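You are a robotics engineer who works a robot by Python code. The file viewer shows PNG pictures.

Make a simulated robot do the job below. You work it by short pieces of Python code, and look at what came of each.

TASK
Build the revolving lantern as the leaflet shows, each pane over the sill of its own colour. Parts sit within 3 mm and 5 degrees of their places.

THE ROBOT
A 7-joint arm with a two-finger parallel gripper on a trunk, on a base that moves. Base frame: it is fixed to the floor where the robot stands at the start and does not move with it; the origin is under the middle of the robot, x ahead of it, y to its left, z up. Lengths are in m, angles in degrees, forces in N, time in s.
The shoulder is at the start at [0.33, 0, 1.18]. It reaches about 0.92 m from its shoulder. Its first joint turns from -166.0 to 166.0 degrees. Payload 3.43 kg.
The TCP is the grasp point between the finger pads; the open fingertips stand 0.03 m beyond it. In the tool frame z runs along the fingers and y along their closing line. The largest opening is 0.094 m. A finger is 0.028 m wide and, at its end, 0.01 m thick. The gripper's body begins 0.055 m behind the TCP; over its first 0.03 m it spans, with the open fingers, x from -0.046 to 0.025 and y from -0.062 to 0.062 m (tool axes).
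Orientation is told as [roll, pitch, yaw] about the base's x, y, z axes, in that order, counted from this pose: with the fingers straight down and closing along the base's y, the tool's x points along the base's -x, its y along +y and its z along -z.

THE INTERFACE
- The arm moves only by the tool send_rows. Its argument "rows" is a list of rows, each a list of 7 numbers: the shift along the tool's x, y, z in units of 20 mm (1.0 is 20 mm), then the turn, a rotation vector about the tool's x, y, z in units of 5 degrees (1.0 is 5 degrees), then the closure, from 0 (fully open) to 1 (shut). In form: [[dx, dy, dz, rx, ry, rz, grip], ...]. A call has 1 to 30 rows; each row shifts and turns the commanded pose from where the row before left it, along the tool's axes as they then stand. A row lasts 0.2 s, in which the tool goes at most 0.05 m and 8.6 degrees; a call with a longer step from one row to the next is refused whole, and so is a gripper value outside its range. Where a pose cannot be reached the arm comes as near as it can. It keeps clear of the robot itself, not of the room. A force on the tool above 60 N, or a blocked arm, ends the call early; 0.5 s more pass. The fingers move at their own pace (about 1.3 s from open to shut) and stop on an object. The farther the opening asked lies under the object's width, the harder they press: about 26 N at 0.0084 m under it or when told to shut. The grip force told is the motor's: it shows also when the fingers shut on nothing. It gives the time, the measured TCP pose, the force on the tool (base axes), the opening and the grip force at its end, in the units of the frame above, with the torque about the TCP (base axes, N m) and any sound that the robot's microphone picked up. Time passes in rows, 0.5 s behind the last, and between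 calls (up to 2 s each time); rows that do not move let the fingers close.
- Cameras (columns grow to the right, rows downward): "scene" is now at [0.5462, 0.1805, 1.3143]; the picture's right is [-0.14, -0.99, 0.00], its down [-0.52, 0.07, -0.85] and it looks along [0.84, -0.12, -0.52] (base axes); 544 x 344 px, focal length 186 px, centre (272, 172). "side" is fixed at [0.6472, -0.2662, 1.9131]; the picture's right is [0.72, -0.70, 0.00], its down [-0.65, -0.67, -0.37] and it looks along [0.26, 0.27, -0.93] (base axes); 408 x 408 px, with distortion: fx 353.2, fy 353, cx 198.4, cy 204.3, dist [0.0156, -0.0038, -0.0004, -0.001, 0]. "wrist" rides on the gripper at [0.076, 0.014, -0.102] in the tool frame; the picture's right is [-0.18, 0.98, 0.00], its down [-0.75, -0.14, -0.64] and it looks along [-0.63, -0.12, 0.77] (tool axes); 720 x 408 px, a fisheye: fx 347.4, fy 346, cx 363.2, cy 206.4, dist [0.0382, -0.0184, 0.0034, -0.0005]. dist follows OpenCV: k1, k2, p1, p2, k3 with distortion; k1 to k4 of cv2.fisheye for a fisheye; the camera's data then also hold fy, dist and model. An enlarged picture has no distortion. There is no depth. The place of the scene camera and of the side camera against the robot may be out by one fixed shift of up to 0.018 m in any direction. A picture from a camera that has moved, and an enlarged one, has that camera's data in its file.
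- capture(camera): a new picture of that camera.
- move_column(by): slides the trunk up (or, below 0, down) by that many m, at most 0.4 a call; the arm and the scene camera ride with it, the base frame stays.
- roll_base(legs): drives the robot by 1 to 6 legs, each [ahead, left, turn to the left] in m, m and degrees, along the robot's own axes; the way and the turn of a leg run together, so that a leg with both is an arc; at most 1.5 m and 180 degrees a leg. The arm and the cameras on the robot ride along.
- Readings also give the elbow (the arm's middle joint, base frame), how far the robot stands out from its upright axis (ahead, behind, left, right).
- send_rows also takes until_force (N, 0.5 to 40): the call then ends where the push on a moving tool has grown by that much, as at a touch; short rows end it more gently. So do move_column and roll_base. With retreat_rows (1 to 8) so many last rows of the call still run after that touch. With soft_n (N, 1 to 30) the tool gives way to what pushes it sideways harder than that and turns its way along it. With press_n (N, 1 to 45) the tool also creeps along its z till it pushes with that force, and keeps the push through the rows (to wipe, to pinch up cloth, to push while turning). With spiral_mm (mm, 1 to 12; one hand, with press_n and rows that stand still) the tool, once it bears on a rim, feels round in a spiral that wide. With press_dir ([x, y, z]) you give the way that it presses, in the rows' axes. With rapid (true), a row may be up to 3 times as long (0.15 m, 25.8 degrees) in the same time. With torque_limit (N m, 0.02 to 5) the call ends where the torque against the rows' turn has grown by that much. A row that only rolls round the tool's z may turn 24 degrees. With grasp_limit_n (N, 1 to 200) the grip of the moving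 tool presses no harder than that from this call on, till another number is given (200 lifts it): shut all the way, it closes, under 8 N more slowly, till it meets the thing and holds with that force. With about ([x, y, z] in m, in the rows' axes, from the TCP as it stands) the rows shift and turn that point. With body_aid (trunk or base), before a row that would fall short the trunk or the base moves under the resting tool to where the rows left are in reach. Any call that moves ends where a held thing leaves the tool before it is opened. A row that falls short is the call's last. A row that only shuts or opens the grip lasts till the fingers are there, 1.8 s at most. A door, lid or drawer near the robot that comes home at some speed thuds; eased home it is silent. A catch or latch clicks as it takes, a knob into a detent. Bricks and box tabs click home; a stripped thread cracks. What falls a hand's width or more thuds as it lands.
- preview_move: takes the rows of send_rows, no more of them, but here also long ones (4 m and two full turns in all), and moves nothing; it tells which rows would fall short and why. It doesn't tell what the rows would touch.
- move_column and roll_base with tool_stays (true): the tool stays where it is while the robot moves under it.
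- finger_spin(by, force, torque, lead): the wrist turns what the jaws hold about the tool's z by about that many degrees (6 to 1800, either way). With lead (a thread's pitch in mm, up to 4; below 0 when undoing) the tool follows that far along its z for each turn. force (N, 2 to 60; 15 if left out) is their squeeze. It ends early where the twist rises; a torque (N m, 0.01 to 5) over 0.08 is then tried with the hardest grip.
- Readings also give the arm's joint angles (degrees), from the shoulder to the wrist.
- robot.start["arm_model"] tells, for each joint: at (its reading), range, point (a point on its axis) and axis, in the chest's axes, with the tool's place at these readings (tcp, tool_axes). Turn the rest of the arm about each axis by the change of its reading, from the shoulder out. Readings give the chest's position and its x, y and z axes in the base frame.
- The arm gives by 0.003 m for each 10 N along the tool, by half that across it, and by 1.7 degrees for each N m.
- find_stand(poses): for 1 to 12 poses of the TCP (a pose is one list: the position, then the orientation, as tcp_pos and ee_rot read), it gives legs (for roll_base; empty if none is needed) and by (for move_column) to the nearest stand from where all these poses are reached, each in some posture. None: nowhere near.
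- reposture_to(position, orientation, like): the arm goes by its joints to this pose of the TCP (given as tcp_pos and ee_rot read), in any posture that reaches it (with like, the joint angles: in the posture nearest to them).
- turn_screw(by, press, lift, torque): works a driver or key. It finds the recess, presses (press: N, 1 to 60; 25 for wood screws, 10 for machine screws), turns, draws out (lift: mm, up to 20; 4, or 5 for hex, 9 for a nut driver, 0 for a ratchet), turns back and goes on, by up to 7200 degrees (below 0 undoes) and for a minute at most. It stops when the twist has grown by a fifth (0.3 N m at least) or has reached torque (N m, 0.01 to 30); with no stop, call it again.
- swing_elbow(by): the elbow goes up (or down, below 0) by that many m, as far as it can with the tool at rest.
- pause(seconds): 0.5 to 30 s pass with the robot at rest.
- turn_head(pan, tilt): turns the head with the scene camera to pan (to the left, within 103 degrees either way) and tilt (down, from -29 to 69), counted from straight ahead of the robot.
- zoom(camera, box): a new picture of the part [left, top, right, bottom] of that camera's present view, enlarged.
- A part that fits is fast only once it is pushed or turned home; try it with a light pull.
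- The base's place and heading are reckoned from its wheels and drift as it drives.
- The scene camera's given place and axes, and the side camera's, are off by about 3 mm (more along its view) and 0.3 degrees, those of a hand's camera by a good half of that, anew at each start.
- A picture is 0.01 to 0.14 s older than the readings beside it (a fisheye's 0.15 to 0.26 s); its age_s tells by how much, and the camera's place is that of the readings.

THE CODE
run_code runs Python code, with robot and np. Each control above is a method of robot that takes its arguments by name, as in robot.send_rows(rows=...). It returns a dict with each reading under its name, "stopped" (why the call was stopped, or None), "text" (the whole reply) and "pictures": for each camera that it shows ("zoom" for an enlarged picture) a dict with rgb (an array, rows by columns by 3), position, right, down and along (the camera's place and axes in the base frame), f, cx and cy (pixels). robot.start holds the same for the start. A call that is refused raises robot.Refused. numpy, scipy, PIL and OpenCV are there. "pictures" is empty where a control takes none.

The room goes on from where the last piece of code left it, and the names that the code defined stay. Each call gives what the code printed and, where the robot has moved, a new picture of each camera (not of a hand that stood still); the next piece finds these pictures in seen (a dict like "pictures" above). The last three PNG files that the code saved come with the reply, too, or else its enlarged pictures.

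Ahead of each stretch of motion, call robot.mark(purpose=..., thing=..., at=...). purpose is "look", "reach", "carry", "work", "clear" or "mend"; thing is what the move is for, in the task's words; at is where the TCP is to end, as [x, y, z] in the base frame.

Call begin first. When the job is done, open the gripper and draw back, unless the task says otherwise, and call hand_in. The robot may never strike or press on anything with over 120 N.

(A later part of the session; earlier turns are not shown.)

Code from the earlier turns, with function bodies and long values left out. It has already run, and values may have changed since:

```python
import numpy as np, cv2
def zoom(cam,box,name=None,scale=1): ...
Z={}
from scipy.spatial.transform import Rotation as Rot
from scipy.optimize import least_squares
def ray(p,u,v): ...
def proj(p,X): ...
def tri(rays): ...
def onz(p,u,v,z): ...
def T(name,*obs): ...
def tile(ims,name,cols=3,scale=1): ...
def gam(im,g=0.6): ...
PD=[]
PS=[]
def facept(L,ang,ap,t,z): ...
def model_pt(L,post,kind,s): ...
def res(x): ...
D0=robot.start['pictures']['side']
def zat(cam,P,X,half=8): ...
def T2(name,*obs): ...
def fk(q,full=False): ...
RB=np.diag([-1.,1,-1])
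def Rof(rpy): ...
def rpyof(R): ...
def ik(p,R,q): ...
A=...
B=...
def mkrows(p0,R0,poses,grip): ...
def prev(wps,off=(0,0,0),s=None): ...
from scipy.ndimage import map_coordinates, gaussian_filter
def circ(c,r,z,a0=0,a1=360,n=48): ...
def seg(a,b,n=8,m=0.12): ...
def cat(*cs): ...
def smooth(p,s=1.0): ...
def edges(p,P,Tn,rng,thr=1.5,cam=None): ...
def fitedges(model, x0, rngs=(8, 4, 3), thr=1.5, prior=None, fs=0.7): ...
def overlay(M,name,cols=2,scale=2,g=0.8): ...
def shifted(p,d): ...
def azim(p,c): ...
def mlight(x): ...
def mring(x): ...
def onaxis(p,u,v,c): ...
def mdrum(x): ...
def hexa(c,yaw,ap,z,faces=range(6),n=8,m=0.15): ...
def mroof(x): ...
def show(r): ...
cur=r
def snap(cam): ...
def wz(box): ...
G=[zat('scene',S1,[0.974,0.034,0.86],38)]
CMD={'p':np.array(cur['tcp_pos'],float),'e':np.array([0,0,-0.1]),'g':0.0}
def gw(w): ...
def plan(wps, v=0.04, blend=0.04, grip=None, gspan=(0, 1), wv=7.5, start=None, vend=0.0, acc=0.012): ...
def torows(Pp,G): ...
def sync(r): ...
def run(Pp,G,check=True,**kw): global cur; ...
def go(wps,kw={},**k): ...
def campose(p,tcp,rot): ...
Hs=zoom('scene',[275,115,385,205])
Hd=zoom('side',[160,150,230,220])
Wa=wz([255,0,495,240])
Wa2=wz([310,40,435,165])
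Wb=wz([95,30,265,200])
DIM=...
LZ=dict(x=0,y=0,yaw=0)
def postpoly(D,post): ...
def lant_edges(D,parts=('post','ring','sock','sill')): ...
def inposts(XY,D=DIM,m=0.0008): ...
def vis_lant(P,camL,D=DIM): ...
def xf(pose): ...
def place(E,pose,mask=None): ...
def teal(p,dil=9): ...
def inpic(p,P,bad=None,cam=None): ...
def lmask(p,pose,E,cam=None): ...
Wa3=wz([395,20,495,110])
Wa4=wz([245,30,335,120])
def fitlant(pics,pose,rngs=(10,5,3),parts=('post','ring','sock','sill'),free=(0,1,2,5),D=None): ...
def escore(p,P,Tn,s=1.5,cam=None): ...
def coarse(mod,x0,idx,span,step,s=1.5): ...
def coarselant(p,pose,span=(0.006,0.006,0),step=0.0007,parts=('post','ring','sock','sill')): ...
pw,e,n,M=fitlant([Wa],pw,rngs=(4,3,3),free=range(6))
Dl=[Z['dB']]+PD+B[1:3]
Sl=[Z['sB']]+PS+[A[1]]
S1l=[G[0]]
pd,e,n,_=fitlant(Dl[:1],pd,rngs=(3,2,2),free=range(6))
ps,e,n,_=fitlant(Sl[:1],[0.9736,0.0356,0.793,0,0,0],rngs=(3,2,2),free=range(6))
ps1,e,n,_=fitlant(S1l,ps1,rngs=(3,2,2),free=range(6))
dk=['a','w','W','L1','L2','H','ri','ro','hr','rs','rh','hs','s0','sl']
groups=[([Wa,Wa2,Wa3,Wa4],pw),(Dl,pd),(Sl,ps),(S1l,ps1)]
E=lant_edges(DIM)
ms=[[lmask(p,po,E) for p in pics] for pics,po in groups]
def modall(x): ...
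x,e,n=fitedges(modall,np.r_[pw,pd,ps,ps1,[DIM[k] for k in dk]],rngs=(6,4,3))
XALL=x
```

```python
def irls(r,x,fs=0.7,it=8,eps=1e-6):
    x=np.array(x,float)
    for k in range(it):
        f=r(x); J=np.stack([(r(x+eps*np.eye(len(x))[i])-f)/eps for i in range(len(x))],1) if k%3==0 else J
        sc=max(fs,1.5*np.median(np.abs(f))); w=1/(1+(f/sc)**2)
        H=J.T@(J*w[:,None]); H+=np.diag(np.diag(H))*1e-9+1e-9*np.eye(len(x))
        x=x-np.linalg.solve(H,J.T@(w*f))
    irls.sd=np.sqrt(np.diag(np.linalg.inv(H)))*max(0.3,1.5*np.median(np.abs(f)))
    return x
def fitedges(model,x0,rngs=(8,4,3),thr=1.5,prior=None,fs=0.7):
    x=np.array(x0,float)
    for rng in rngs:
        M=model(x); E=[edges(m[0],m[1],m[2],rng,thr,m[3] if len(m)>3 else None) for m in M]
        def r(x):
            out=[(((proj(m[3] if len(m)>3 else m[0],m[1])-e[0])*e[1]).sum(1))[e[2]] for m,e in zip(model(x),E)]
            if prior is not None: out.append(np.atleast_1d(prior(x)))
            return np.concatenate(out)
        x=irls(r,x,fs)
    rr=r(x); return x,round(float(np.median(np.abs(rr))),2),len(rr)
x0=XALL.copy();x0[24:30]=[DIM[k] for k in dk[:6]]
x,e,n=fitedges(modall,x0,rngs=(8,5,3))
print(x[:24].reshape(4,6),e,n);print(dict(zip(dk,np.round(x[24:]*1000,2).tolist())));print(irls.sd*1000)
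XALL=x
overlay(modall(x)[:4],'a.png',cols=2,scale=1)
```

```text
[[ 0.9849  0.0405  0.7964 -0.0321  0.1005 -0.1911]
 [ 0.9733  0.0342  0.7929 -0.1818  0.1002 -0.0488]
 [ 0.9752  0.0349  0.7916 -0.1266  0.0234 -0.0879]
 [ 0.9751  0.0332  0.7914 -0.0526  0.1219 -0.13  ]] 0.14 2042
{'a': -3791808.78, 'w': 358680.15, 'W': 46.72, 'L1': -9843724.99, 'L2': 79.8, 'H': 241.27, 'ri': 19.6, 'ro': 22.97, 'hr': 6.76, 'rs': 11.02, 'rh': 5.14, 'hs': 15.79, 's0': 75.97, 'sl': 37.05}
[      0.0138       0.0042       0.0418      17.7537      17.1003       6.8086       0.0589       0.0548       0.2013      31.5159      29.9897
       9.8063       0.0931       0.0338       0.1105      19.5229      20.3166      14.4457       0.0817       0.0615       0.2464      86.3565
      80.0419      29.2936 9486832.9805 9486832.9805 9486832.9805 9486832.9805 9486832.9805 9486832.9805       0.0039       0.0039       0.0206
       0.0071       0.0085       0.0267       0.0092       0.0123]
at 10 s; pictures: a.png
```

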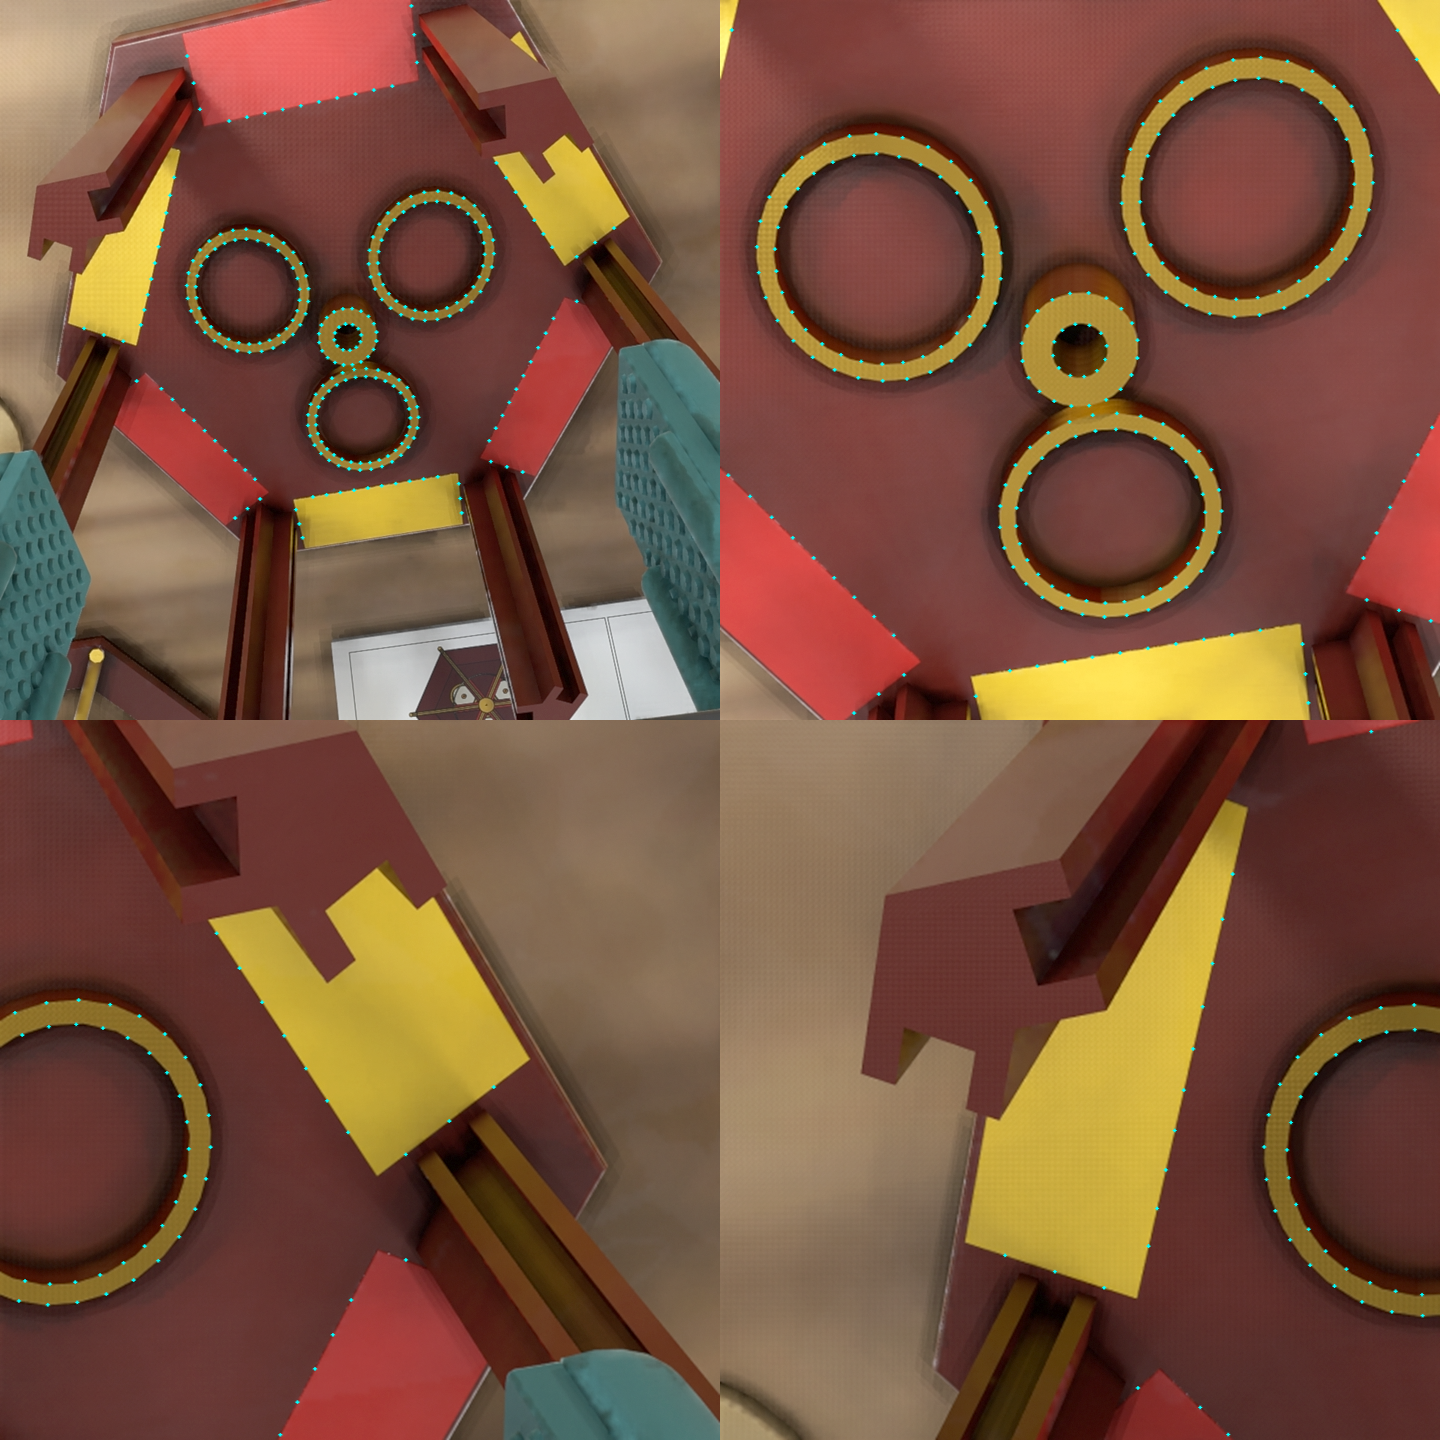

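```python
def lant_edges(D,parts=('post','ring','sock','sill')):
    E=[]
    if 'post' in parts:
        for post in range(30,390,60):
            P=postpoly(D,post)
            for i,n in enumerate([6,1,2,2,2,1,3,3,1,2,2,2,1,6]):
                E.append(seg(P[i],P[(i+1)%14],n,{1:0.5,2:0.35,3:0.25,6:0.15}[n]))
    if 'ring' in parts:
        for a in (0,120,240):
            c=D['rc']*np.array([np.cos(np.radians(a)),np.sin(np.radians(a))]);E+=[circ(c,D['ri'],D['hr'],n=30),circ(c,D['ro'],D['hr'],n=30)]
    if 'sock' in parts: E+=[circ((0,0),D['rs'],D['hs'],n=20),circ((0,0),D['rh'],D['hs'],n=12)]
    if 'sill' in parts:
        for a in range(0,360,60):
            c=[facept(LZ,a,D['s0'],-D['sl'],0),facept(LZ,a,D['s0'],D['sl'],0),facept(LZ,a,D['s1'],D['sl'],0),facept(LZ,a,D['s1'],-D['sl'],0)]
            E+=[seg(c[0],c[1],10),seg(c[1],c[2],3,0.2),seg(c[3],c[0],3,0.2)]
    return cat(*E)
E=lant_edges(DIM);ms=[[lmask(p,po,E) for p in pics] for pics,po in groups]
x,e,n=fitedges(modall,x0,rngs=(8,5,3))
print(x[:24].reshape(4,6),e,n);print(dict(zip(dk,np.round(x[24:]*1000,2).tolist())))
XALL=x
overlay(modall(x)[:4],'a.png',cols=2,scale=1)
```

```text
[[ 0.9849  0.0405  0.7965 -0.03    0.1354 -0.1928]
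 [ 0.9733  0.0342  0.7927 -0.0908  0.1173 -0.0192]
 [ 0.9753  0.0349  0.7915 -0.1099  0.029  -0.0734]
 [ 0.9751  0.0332  0.7915 -0.1367  0.0889 -0.1234]] 0.14 3184
{'a': 87.97, 'w': 6.12, 'W': 12.2, 'L1': 38.99, 'L2': 44.16, 'H': 139.78, 'ri': 19.6, 'ro': 22.97, 'hr': 6.74, 'rs': 11.02, 'rh': 5.14, 'hs': 15.77, 's0': 75.96, 'sl': 37.04}
at 10 s; pictures: a.png
```

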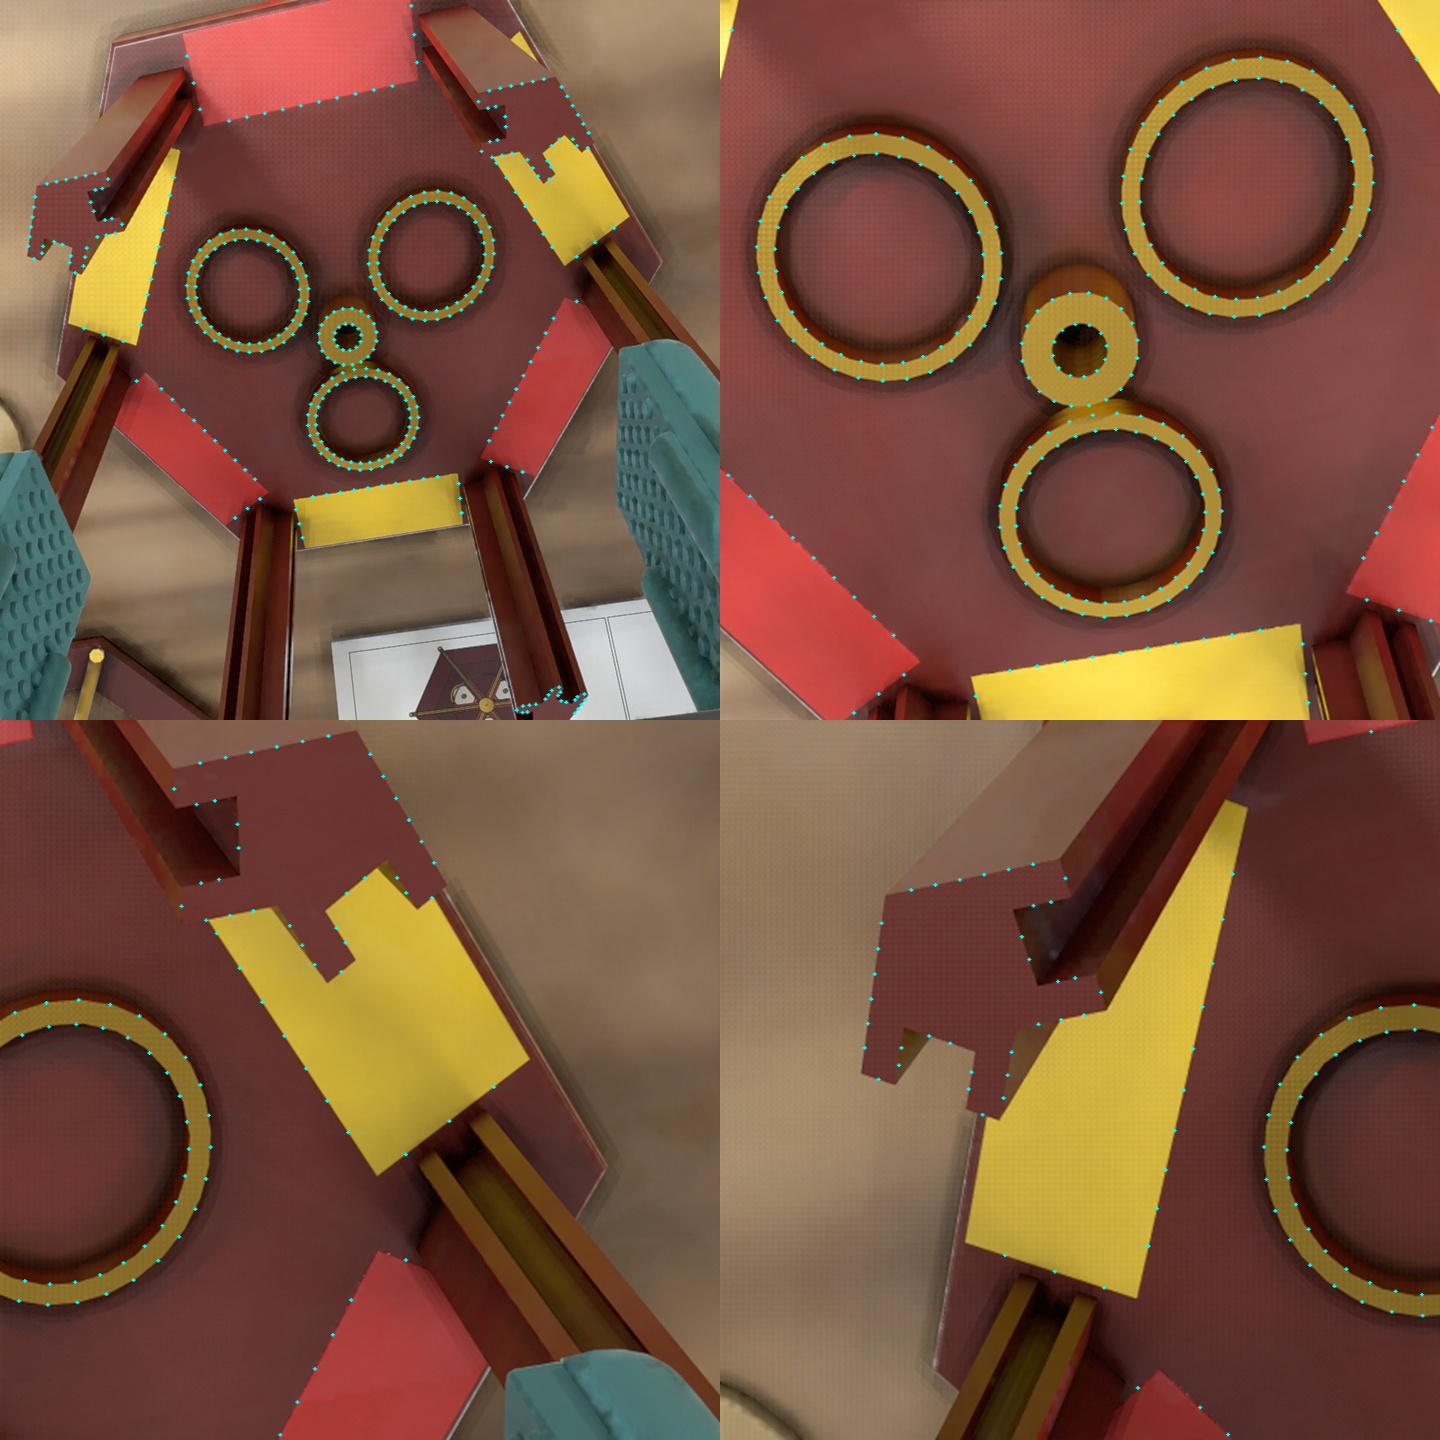

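```python
DIM.update(dict(zip(dk,XALL[24:].tolist())))
LW=np.array([0.9849,0.0405,0.7965,0,0,-0.19])
def recam(p,pose_in_p,pose_true=None):
    Rg,tg=xf(pose_in_p);Rw,tw=xf(LW if pose_true is None else pose_true);R=Rw@Rg.T
    q=dict(p);q['position']=R@(p['position']-tg)+tw
    for k in('right','down','along'):q[k]=R@p[k]
    return q
PSIDE=XALL[6:12].copy();PSC=XALL[18:24].copy();PSC0=XALL[12:18].copy()
HsC=recam(Hs,PSC);HdC=recam(Hd,PSIDE)
tp=np.array(cur['tcp_pos']);tR=Rof(cur['ee_rot'])
def ontool(p,u,v,axis,val):
    o,d=ray(p,u,v);o=tR.T@(o-tp);d=tR.T@d;return o+d*(val-o[axis])/d[axis]
print('rail low corner +x+y',ontool(HsC,305/2,435/2,2,-0.055),ontool(HsC,305/2,435/2,0,0.025))
print('rail low corner +x-y',ontool(HdC,462/2,520/2,2,-0.055),ontool(HdC,462/2,520/2,0,0.025))
print('rail low corner -x-y',ontool(HdC,617/2,388/2,2,-0.055))
def box(x0,x1,y0,y1,z0,z1):
    c=lambda i,j,k:[(x0,x1)[i],(y0,y1)[j],(z0,z1)[k]];E=[]
    for i in(0,1):
        for j in(0,1):E+=[seg(c(0,i,j),c(1,i,j),12,0),seg(c(i,0,j),c(i,1,j),12,0),seg(c(i,j,0),c(i,j,1),6,0)]
    return cat(*E)
Rc=np.array([[-0.1833,-0.7538,-0.6311],[0.9830,-0.1413,-0.1176],[0.0,-0.6419,0.7668]]);u_,_,v_=np.linalg.svd(Rc);Rc=u_@v_;pc_=np.array([0.0762,0.0138,-0.1012])
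cb=box(-0.014,0.014,-0.014,0.014,-0.03,0.0);cb=(cb[0]@Rc.T+pc_,cb[1])
Gm=cat(box(-0.025,0.025,-0.05,0.05,-0.055,-0.085),circ((0,0),0.036,-0.095),cb,box(-0.014,0.014,0.047,0.057,0.03,-0.05),box(-0.014,0.014,-0.047,-0.057,0.03,-0.05))
Gw=(Gm[0]@tR.T+tp,Gm[1])
Hd2=recam(zoom('side',[145,145,230,230]),PSIDE)
overlay([(HsC,*Gw)],'a.png',cols=1,scale=2.5);overlay([(Hd2,*Gw)],'b.png',cols=1,scale=3)
```

```text
rail low corner +x+y [ 0.0237  0.0449 -0.055 ] [ 0.025   0.0459 -0.0585]
rail low corner +x-y [ 0.0234 -0.0504 -0.055 ] [ 0.025  -0.052  -0.0603]
rail low corner -x-y [-0.0231 -0.0515 -0.055 ]
at 10 s; pictures: a.png, b.png
```

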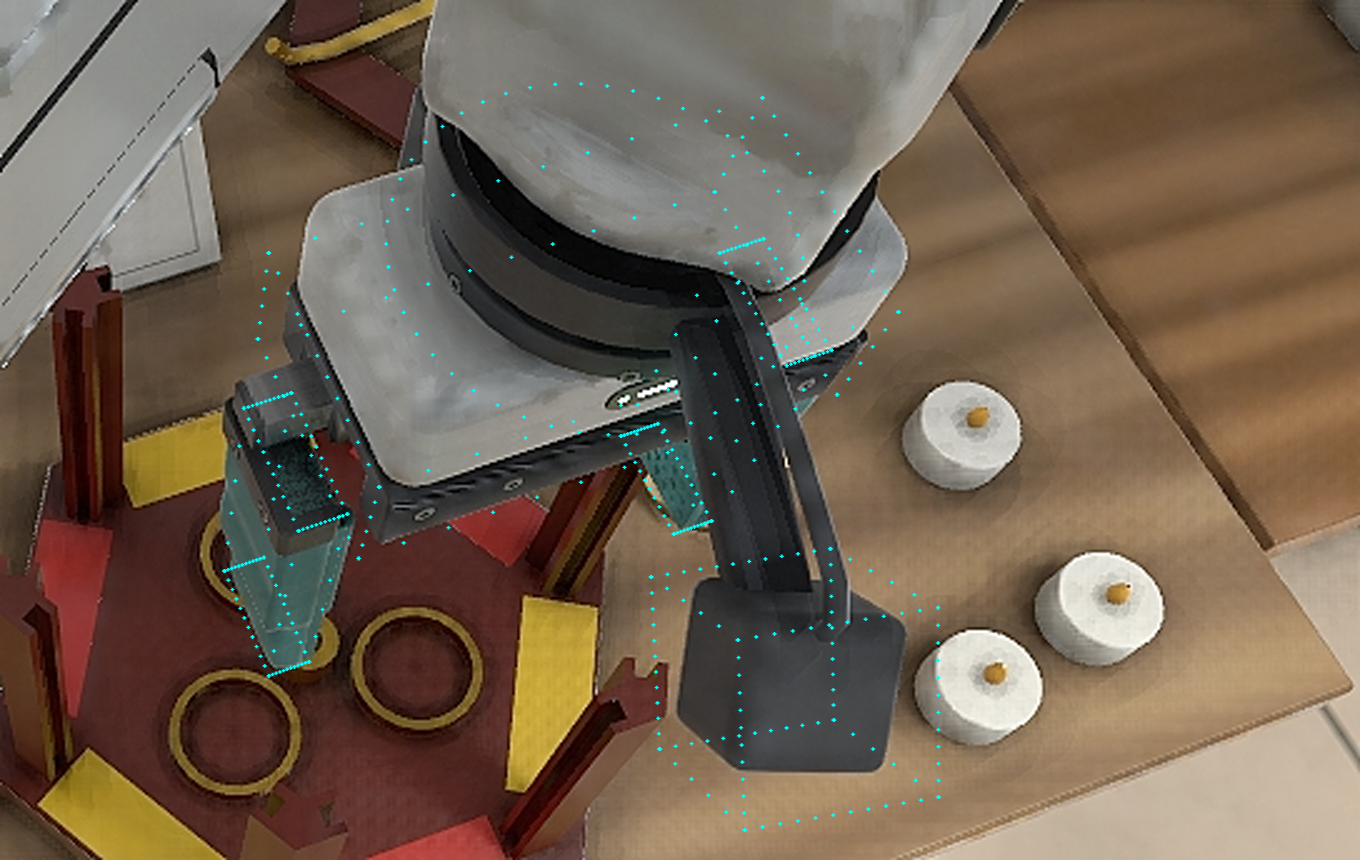

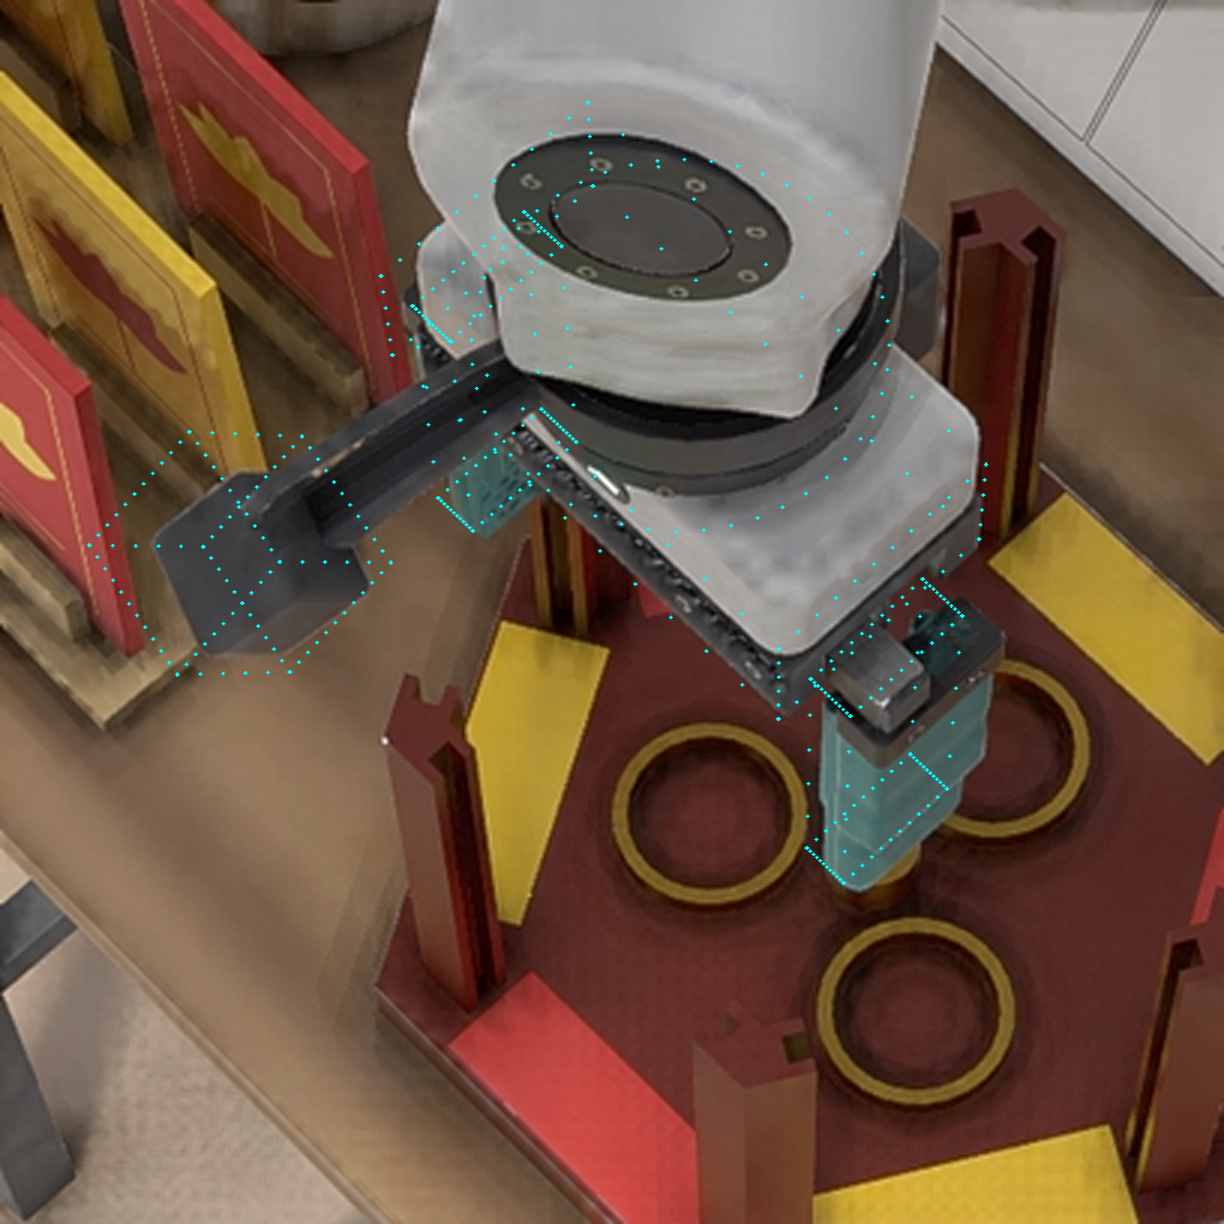

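```python
PWR=XALL[0:6].copy()
WbC=recam(Wb,PWR)
def mcyl(pics,c,r,zt,zb):
    M=[]
    for p in pics:
        a=azim(p,c);M.append((p,*cat(circ(c,r,zt,a+95,a+265,24),circ(c,r,zb,a-75,a+75,20))))
    return M
LI0=[[0.985,-0.234],[0.893,-0.185],[0.905,-0.244]]
Bc=[recam(B[4],PSIDE),recam(B[0],PSIDE),recam(B[3],PSIDE)]
LI=[]
for i in range(3):
    pics=[WbC,Bc[i],HsC]
    mod=lambda x:mcyl(pics,x[:2],x[2],x[3],x[4])
    x=coarse(lambda x:mod([x[0],x[1],0.019,x[2]+0.018,x[2]]),LI0[i]+[0.778],(0,1,2),(0.004,0.004,0.004),(0.001,0.001,0.001))
    x,e,n=fitedges(mod,[x[0],x[1],0.019,x[2]+0.018,x[2]],rngs=(5,3,3));print(x,e,n);LI.append(x)
    if i==1: overlay(mod(x),'a.png',cols=3,scale=1)
print('spindle tip',tri([ray(WbC,512,1363-720),ray(recam(Z['d_spindle'],PSIDE),426/2,225/2),ray(recam(A[3],PSC0),836-544,436-344)]))
Wf1=wz([210,125,300,215]);Wf2=wz([455,90,545,180])
Sf=recam(zat('scene',seen['scene'],tp+[-0.01,0.045,-0.035],9),PSC);Df=recam(zat('side',D0,tp+[-0.012,-0.06,-0.035],9),PSIDE)
tile([gam(Wf1['rgb']),gam(Wf2['rgb']),np.pad(gam(Df['rgb']),((0,312),(0,312),(0,0))),np.pad(gam(Sf['rgb']),((0,376),(0,176),(0,0)))],'b.png',cols=2)
```

```text
[ 0.9838 -0.2343  0.0189  0.7955  0.7779] 0.13 132
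[ 0.8923 -0.186   0.0189  0.7955  0.7778] 0.17 132
[ 0.9035 -0.2439  0.0189  0.7955  0.7779] 0.14 132
spindle tip (array([ 1.0104, -0.1422,  0.886 ]), [0.001296768398676787, 0.0004523587134143553, 0.001228018114353943])
at 10 s; pictures: b.png
```

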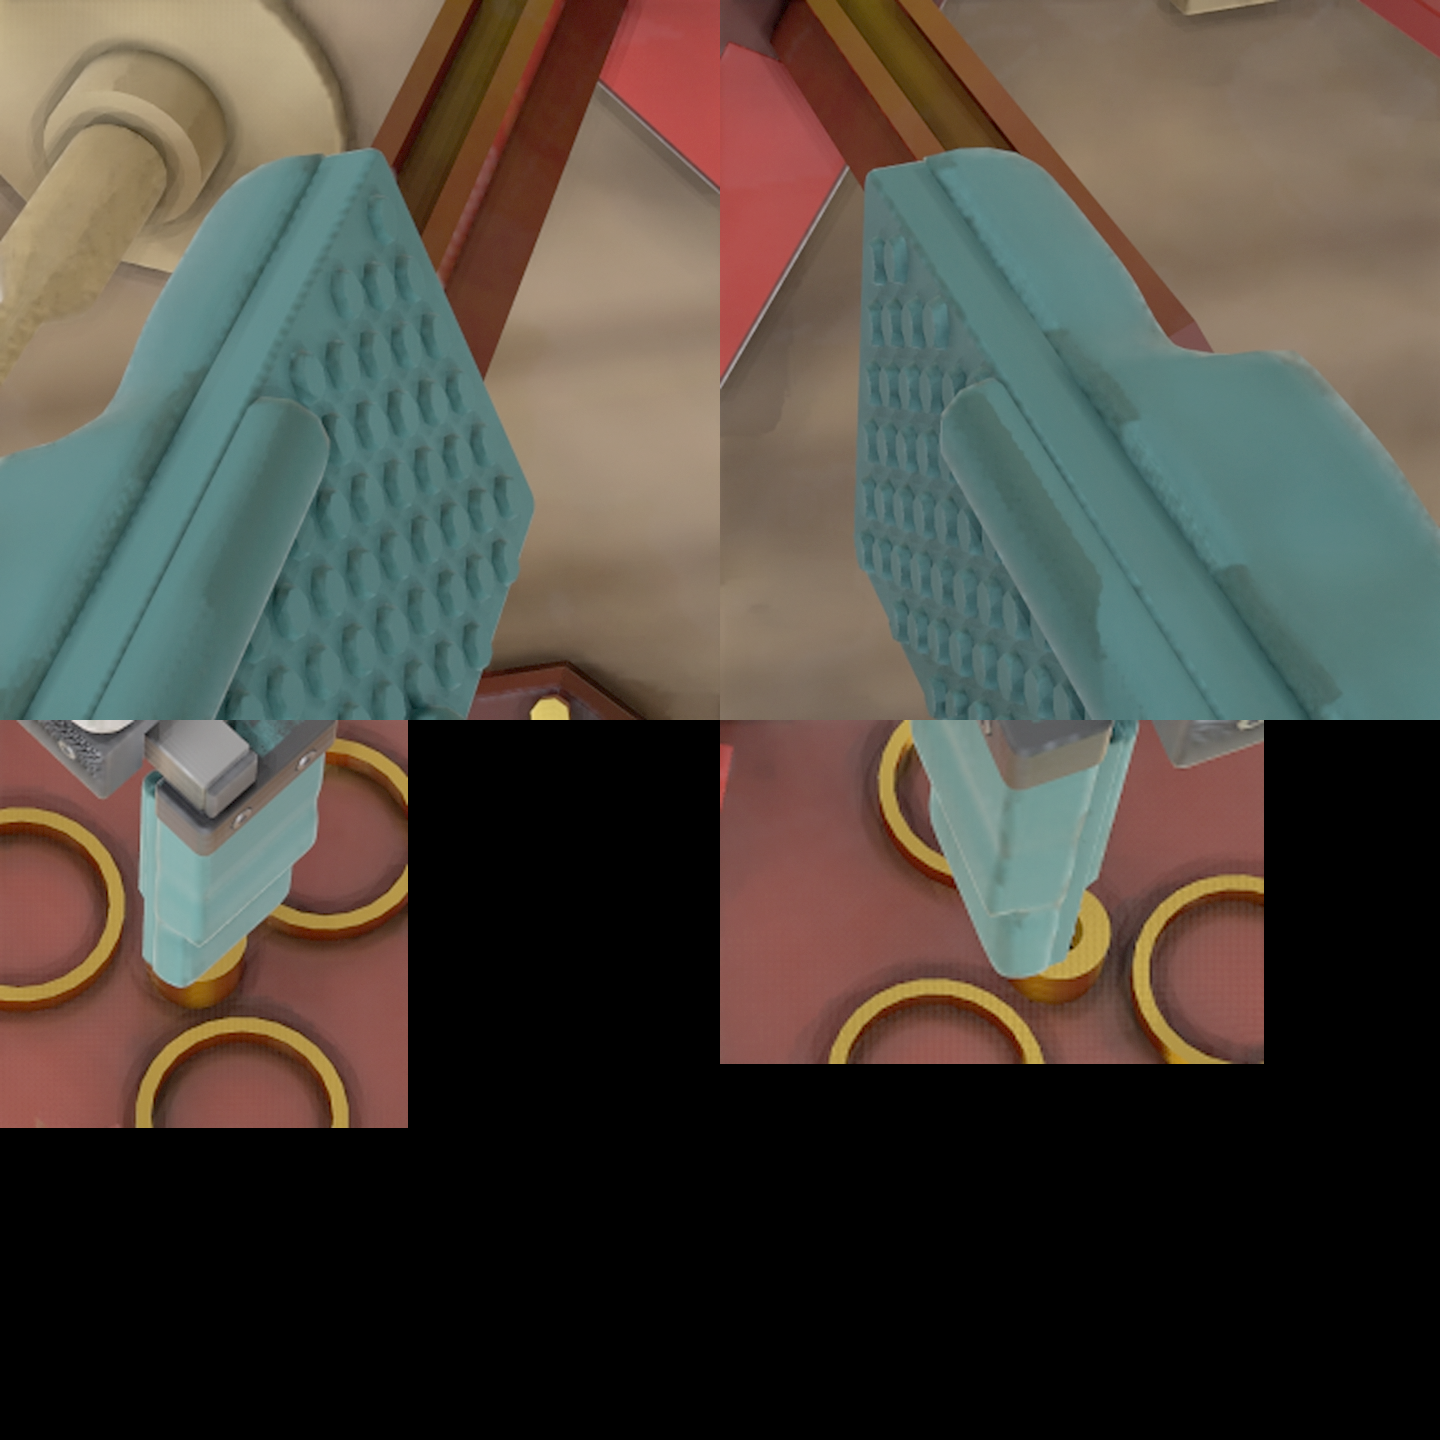

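```python
def intool(p,pc=None,Rcam=None):
    q=dict(p);Rm=Rc if Rcam is None else Rcam;q['position']=np.array(pc_ if pc is None else pc);q['right'],q['down'],q['along']=Rm.T;return q
def rf(x,yy=0.0475):
    a=x[3];return np.r_[(proj(intool(Wf1,x[:3]),[[a,-yy,0.03],[-a,-yy,0.03]])-[[378,149],[534,503]]).ravel(),(proj(intool(Wf2,x[:3]),[[a,yy,0.03],[-a,yy,0.03]])-[[149,171],[136,545]]).ravel()]
for yy in(0.047,0.0475,0.048):
    s=least_squares(lambda x:rf(x,yy),np.r_[pc_,0.012]);print(yy,s.x,np.round(s.fun,1))
for nm,a,b in[('-y tip near inner',ray(recam(Wf1,PWR),378,149),ray(Df,143,963-720)),('+y tip near inner',ray(recam(Wf2,PWR),149,171),ray(Sf,1067-720,968-720))]:
    X,e=tri([a,b]);print(nm,tR.T@(X-tp),e)
```

```text
0.047 [ 0.0747  0.0123 -0.1004  0.0133] [ 0.1  0.2  0.1  0.7 -0.8 -0.3  0.8 -0.7]
0.0475 [ 0.0755  0.0124 -0.1018  0.0135] [ 0.1  0.2  0.1  0.7 -0.8 -0.3  0.8 -0.7]
0.048 [ 0.0763  0.0125 -0.1032  0.0136] [ 0.1  0.2  0.1  0.7 -0.8 -0.3  0.8 -0.7]
-y tip near inner [ 0.0115 -0.0497  0.038 ] [0.0006688012879857423, 0.0006688012879858623]
+y tip near inner [0.0159 0.0472 0.0264] [0.00022137732552462974, 0.00022137732552460313]
at 10 s; pictures: none, as the robot has not moved
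```

```python
PC=np.array([0.0752,0.0124,-0.1012])
COR=np.array([0.0004,-0.0017,0])
g=np.r_[LI[1][:2],0.8172]+COR
robot.mark(purpose='reach',thing='tea light',at=g.tolist())
r=go([[g[0],g[1],1.0,60],[*g,60]],blend=0.07,grip=gw(0.053),gspan=(0,0.4))
```

```text
stop: None | t 13.8 tcp [0.8916, -0.1872, 0.8183] [0.1, 0.0, 60.1] F [0.4, 0.0, -0.3] M [-0.01, 0.01, -0.01] w 0.0526 gf 0.1
   q [-35.6, 53.7, 110.1, 106.3, -49.5, -84.3, -139.7] elbow [0.8691, 0.1369, 1.0805] chest [0.6106, -0.0009, 1.3104] base [0.2822, -0.002, 0.1]
   > joints allow a turn about the tool's z of: [340.0, -80.0]
   rows 16 err mm [-1.1  0.5  1.1]
at 14 s; pictures: scene, wrist, side
```

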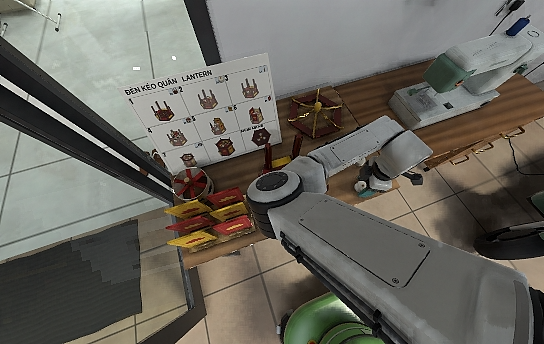

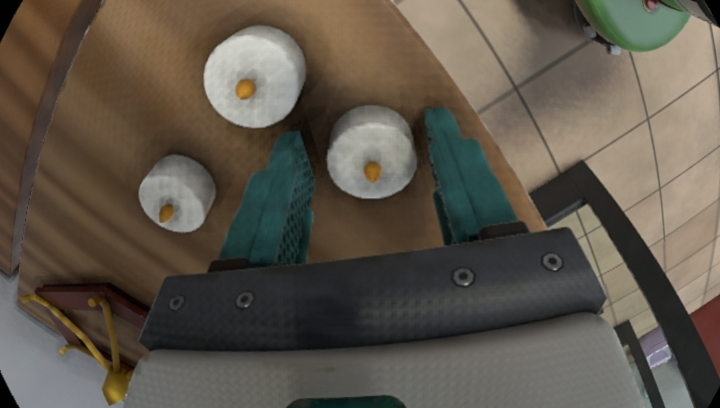

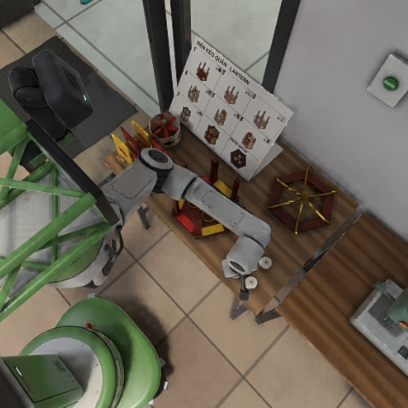

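```python
# "hand" frame H: origin at TCP, axes like the base at yaw 0 (x = -tool x, y = tool y, z up)
def inH(p):
    q=dict(p);q['position']=RB@PC;q['right'],q['down'],q['along']=(RB@Rc).T;return q
def fit_light_in_hand(x0=(0,0,-0.039),show_=None,p=None):
    p=p or inH(wz([315,90,430,205]));bad=teal(p,6)
    def mod(x,ms=None):
        m=mcyl([p],x[:2],0.0189,x[2]+0.0176,x[2])[0];E=cat(m[1:],circ(x[:2],0.0189,x[2]+0.0176,120,240,12))
        return [(p,E[0][ms],E[1][ms])] if ms is not None else E
    ms=inpic(p,mod(np.array(x0))[0],bad)
    x=coarse(lambda x:mod(x,ms),x0,(0,1,2),(0.004,0.003,0.004),(0.0005,0.0005,0.001),2.5)
    ms=inpic(p,mod(x)[0],bad)
    x,e,n=fitedges(lambda x:mod(x,ms),x,rngs=(8,5,4))
    if show_: overlay(mod(x,ms),show_,scale=1)
    return x,e,n
print(fit_light_in_hand(show_='a.png'))
```

```text
(array([ 0.0032,  0.0018, -0.0386]), 0.51, 55)
at 14 s; pictures: a.png
```

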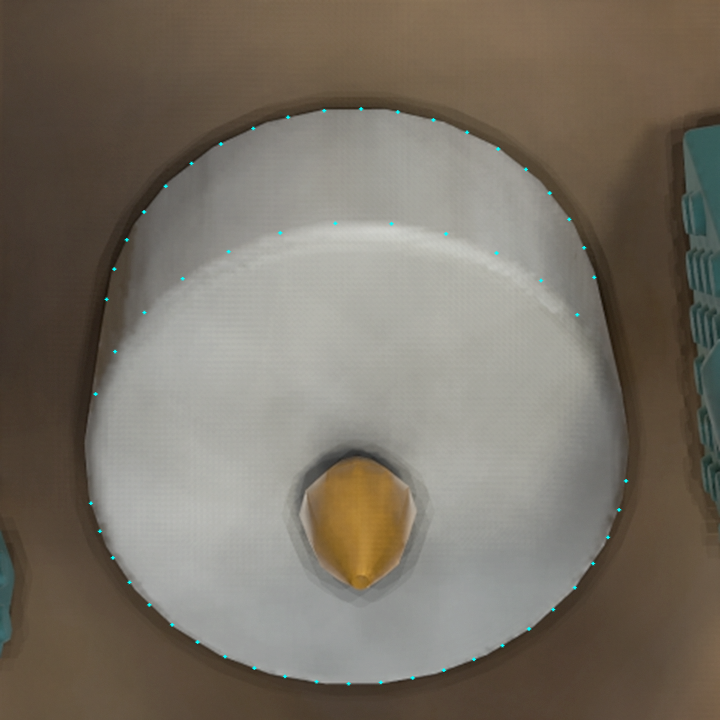

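```python
def Rz(a): return Rot.from_euler('z',a,degrees=True).as_matrix()
def grip_to(w,shift=None):
    g=gw(w) if w>0 else 1.0
    q=np.r_[CMD['p']+(0 if shift is None else np.array(shift)),CMD['e']]
    if shift is None: return run(np.array([q]),np.array([g]),check=False)
    return run(np.array([q,q]),np.array([CMD['g'],g]),check=False)
robot.mark(purpose='reach',thing='tea light',at=(CMD['p']+Rz(60)@[0.003,0.0016,0]).tolist())
r=grip_to(0.032,Rz(60)@[0.003,0.0016,0])
print(fit_light_in_hand())
```

```text
stop: None | t 14.9 tcp [0.892, -0.183, 0.8177] [0.1, 0.0, 60.1] F [-0.5, -1.0, 0.0] M [-0.01, 0.03, 0.02] w 0.0362 gf 11.7
   q [-36.3, 53.8, 110.5, 106.6, -49.5, -84.2, -139.5] elbow [0.8717, 0.1433, 1.0833] chest [0.6106, -0.0009, 1.3104] base [0.2823, -0.002, 0.1]
   > joints allow a turn about the tool's z of: [340.0, -80.0]
   rows 2 err mm [-0.8  1.3  0.5]
(array([ 0.0005, -0.0001, -0.0382]), 0.48, 46)
at 15 s; pictures: scene, wrist, side, 144_zoom.png
```

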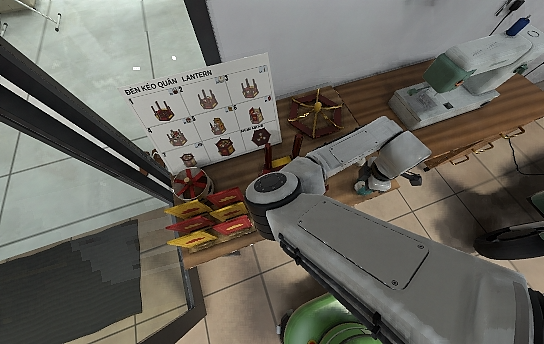

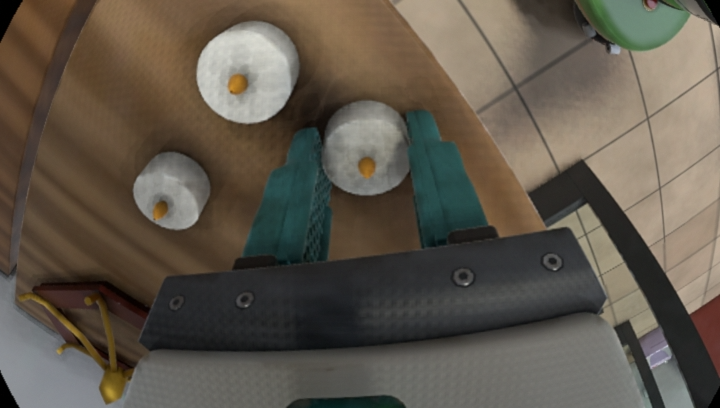

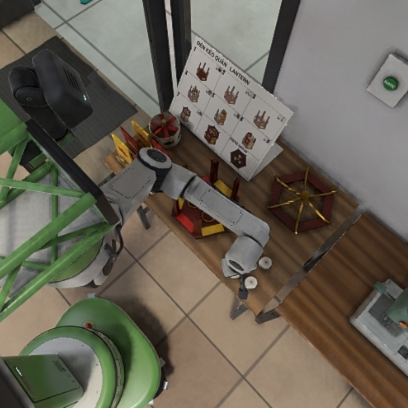

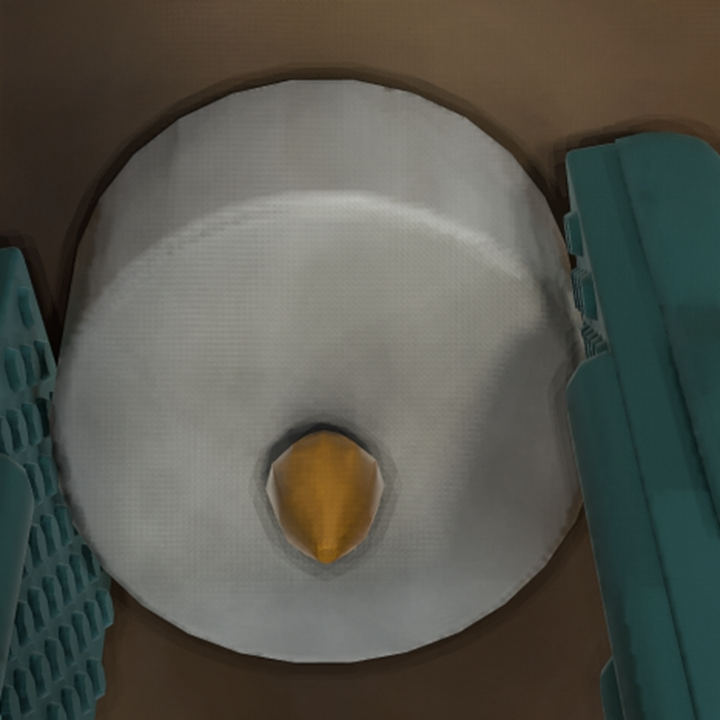

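```python
def ringpos(a,L=None):
    L=LW if L is None else L
    return np.array(L[:3])+Rz(L[5]+a)@[0.04,0,0]
COR=np.array([0.0005,0.0015,0.001])
h=ringpos(-120)+COR+[0,0,0.007+0.006+0.0382]
p0=CMD['p'].copy()
robot.mark(purpose='carry',thing='tea light',at=(h-[0,0,0.013]).tolist())
r=go([[p0[0],p0[1],1.005,60],[h[0],h[1],1.005,60],[*h,60]],blend=[0.07,0.03],v=0.035,acc=0.01)
```

```text
stop: stopped in row 10: the held thing left the tool; the commanded pose is now the measured one | t 17.2 tcp [0.9094, -0.1387, 1.0046] [0.0, 0.0, 60.2] F [0.0, -0.1, 0.4] M [-0.02, -0.03, 0.01] w 0.0315 gf 0.1
   q [-39.9, 66.1, 92.3, 123.7, -68.6, -101.2, -142.4] elbow [0.8937, 0.1886, 1.1551] chest [0.6115, -0.0002, 1.3101] base [0.2822, -0.0019, 0.1]
   > joints allow a turn about the tool's z of: [320.0, -30.0]
   > heard: thud
   > stopped in row 10: the held thing left the tool; the commanded pose is now the measured one
   rows 19 err mm [ -55.9 -146.1  155.9]
at 17 s; pictures: scene, wrist, side
```

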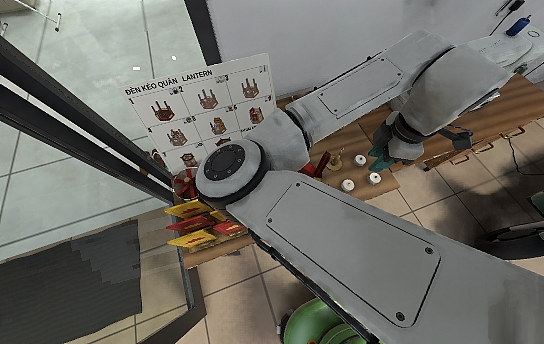

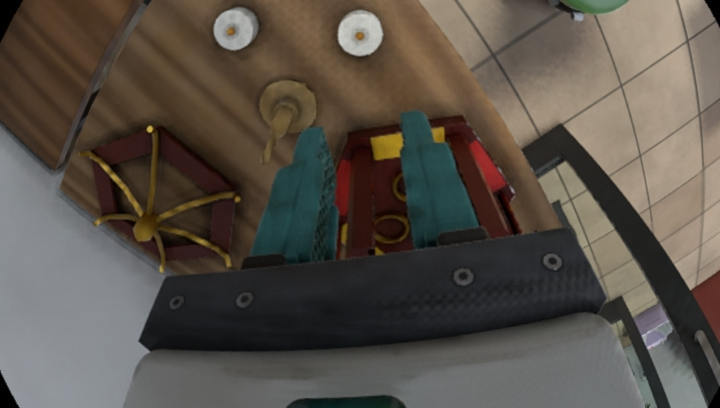

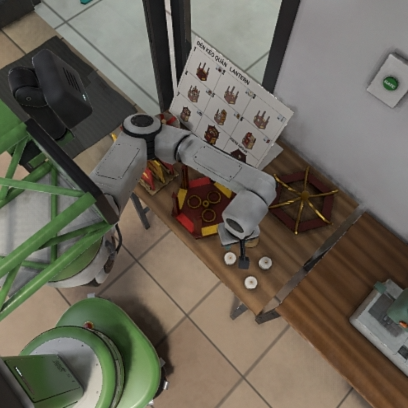

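```python
Sx=seen['scene'];tp=np.array(cur['tcp_pos']);tR=Rof(cur['ee_rot'])
a=zat('scene',Sx,tp+[-0.01,-0.007,-0.02],16);b=zat('scene',Sx,[0.9,-0.19,0.785],16)
tile([gam(a['rgb'],0.7),b['rgb']],'a.png',cols=1,scale=2)
Wm=wz([285,100,445,260]);Wn=wz([325,0,395,70])
tile([gam(Wm['rgb'],0.7),Wn['rgb']],'b.png',cols=2)
Dn=zoom('side',[215,240,255,280],'c.png',2)
```

```text
at 17 s; pictures: a.png, b.png, c.png
```

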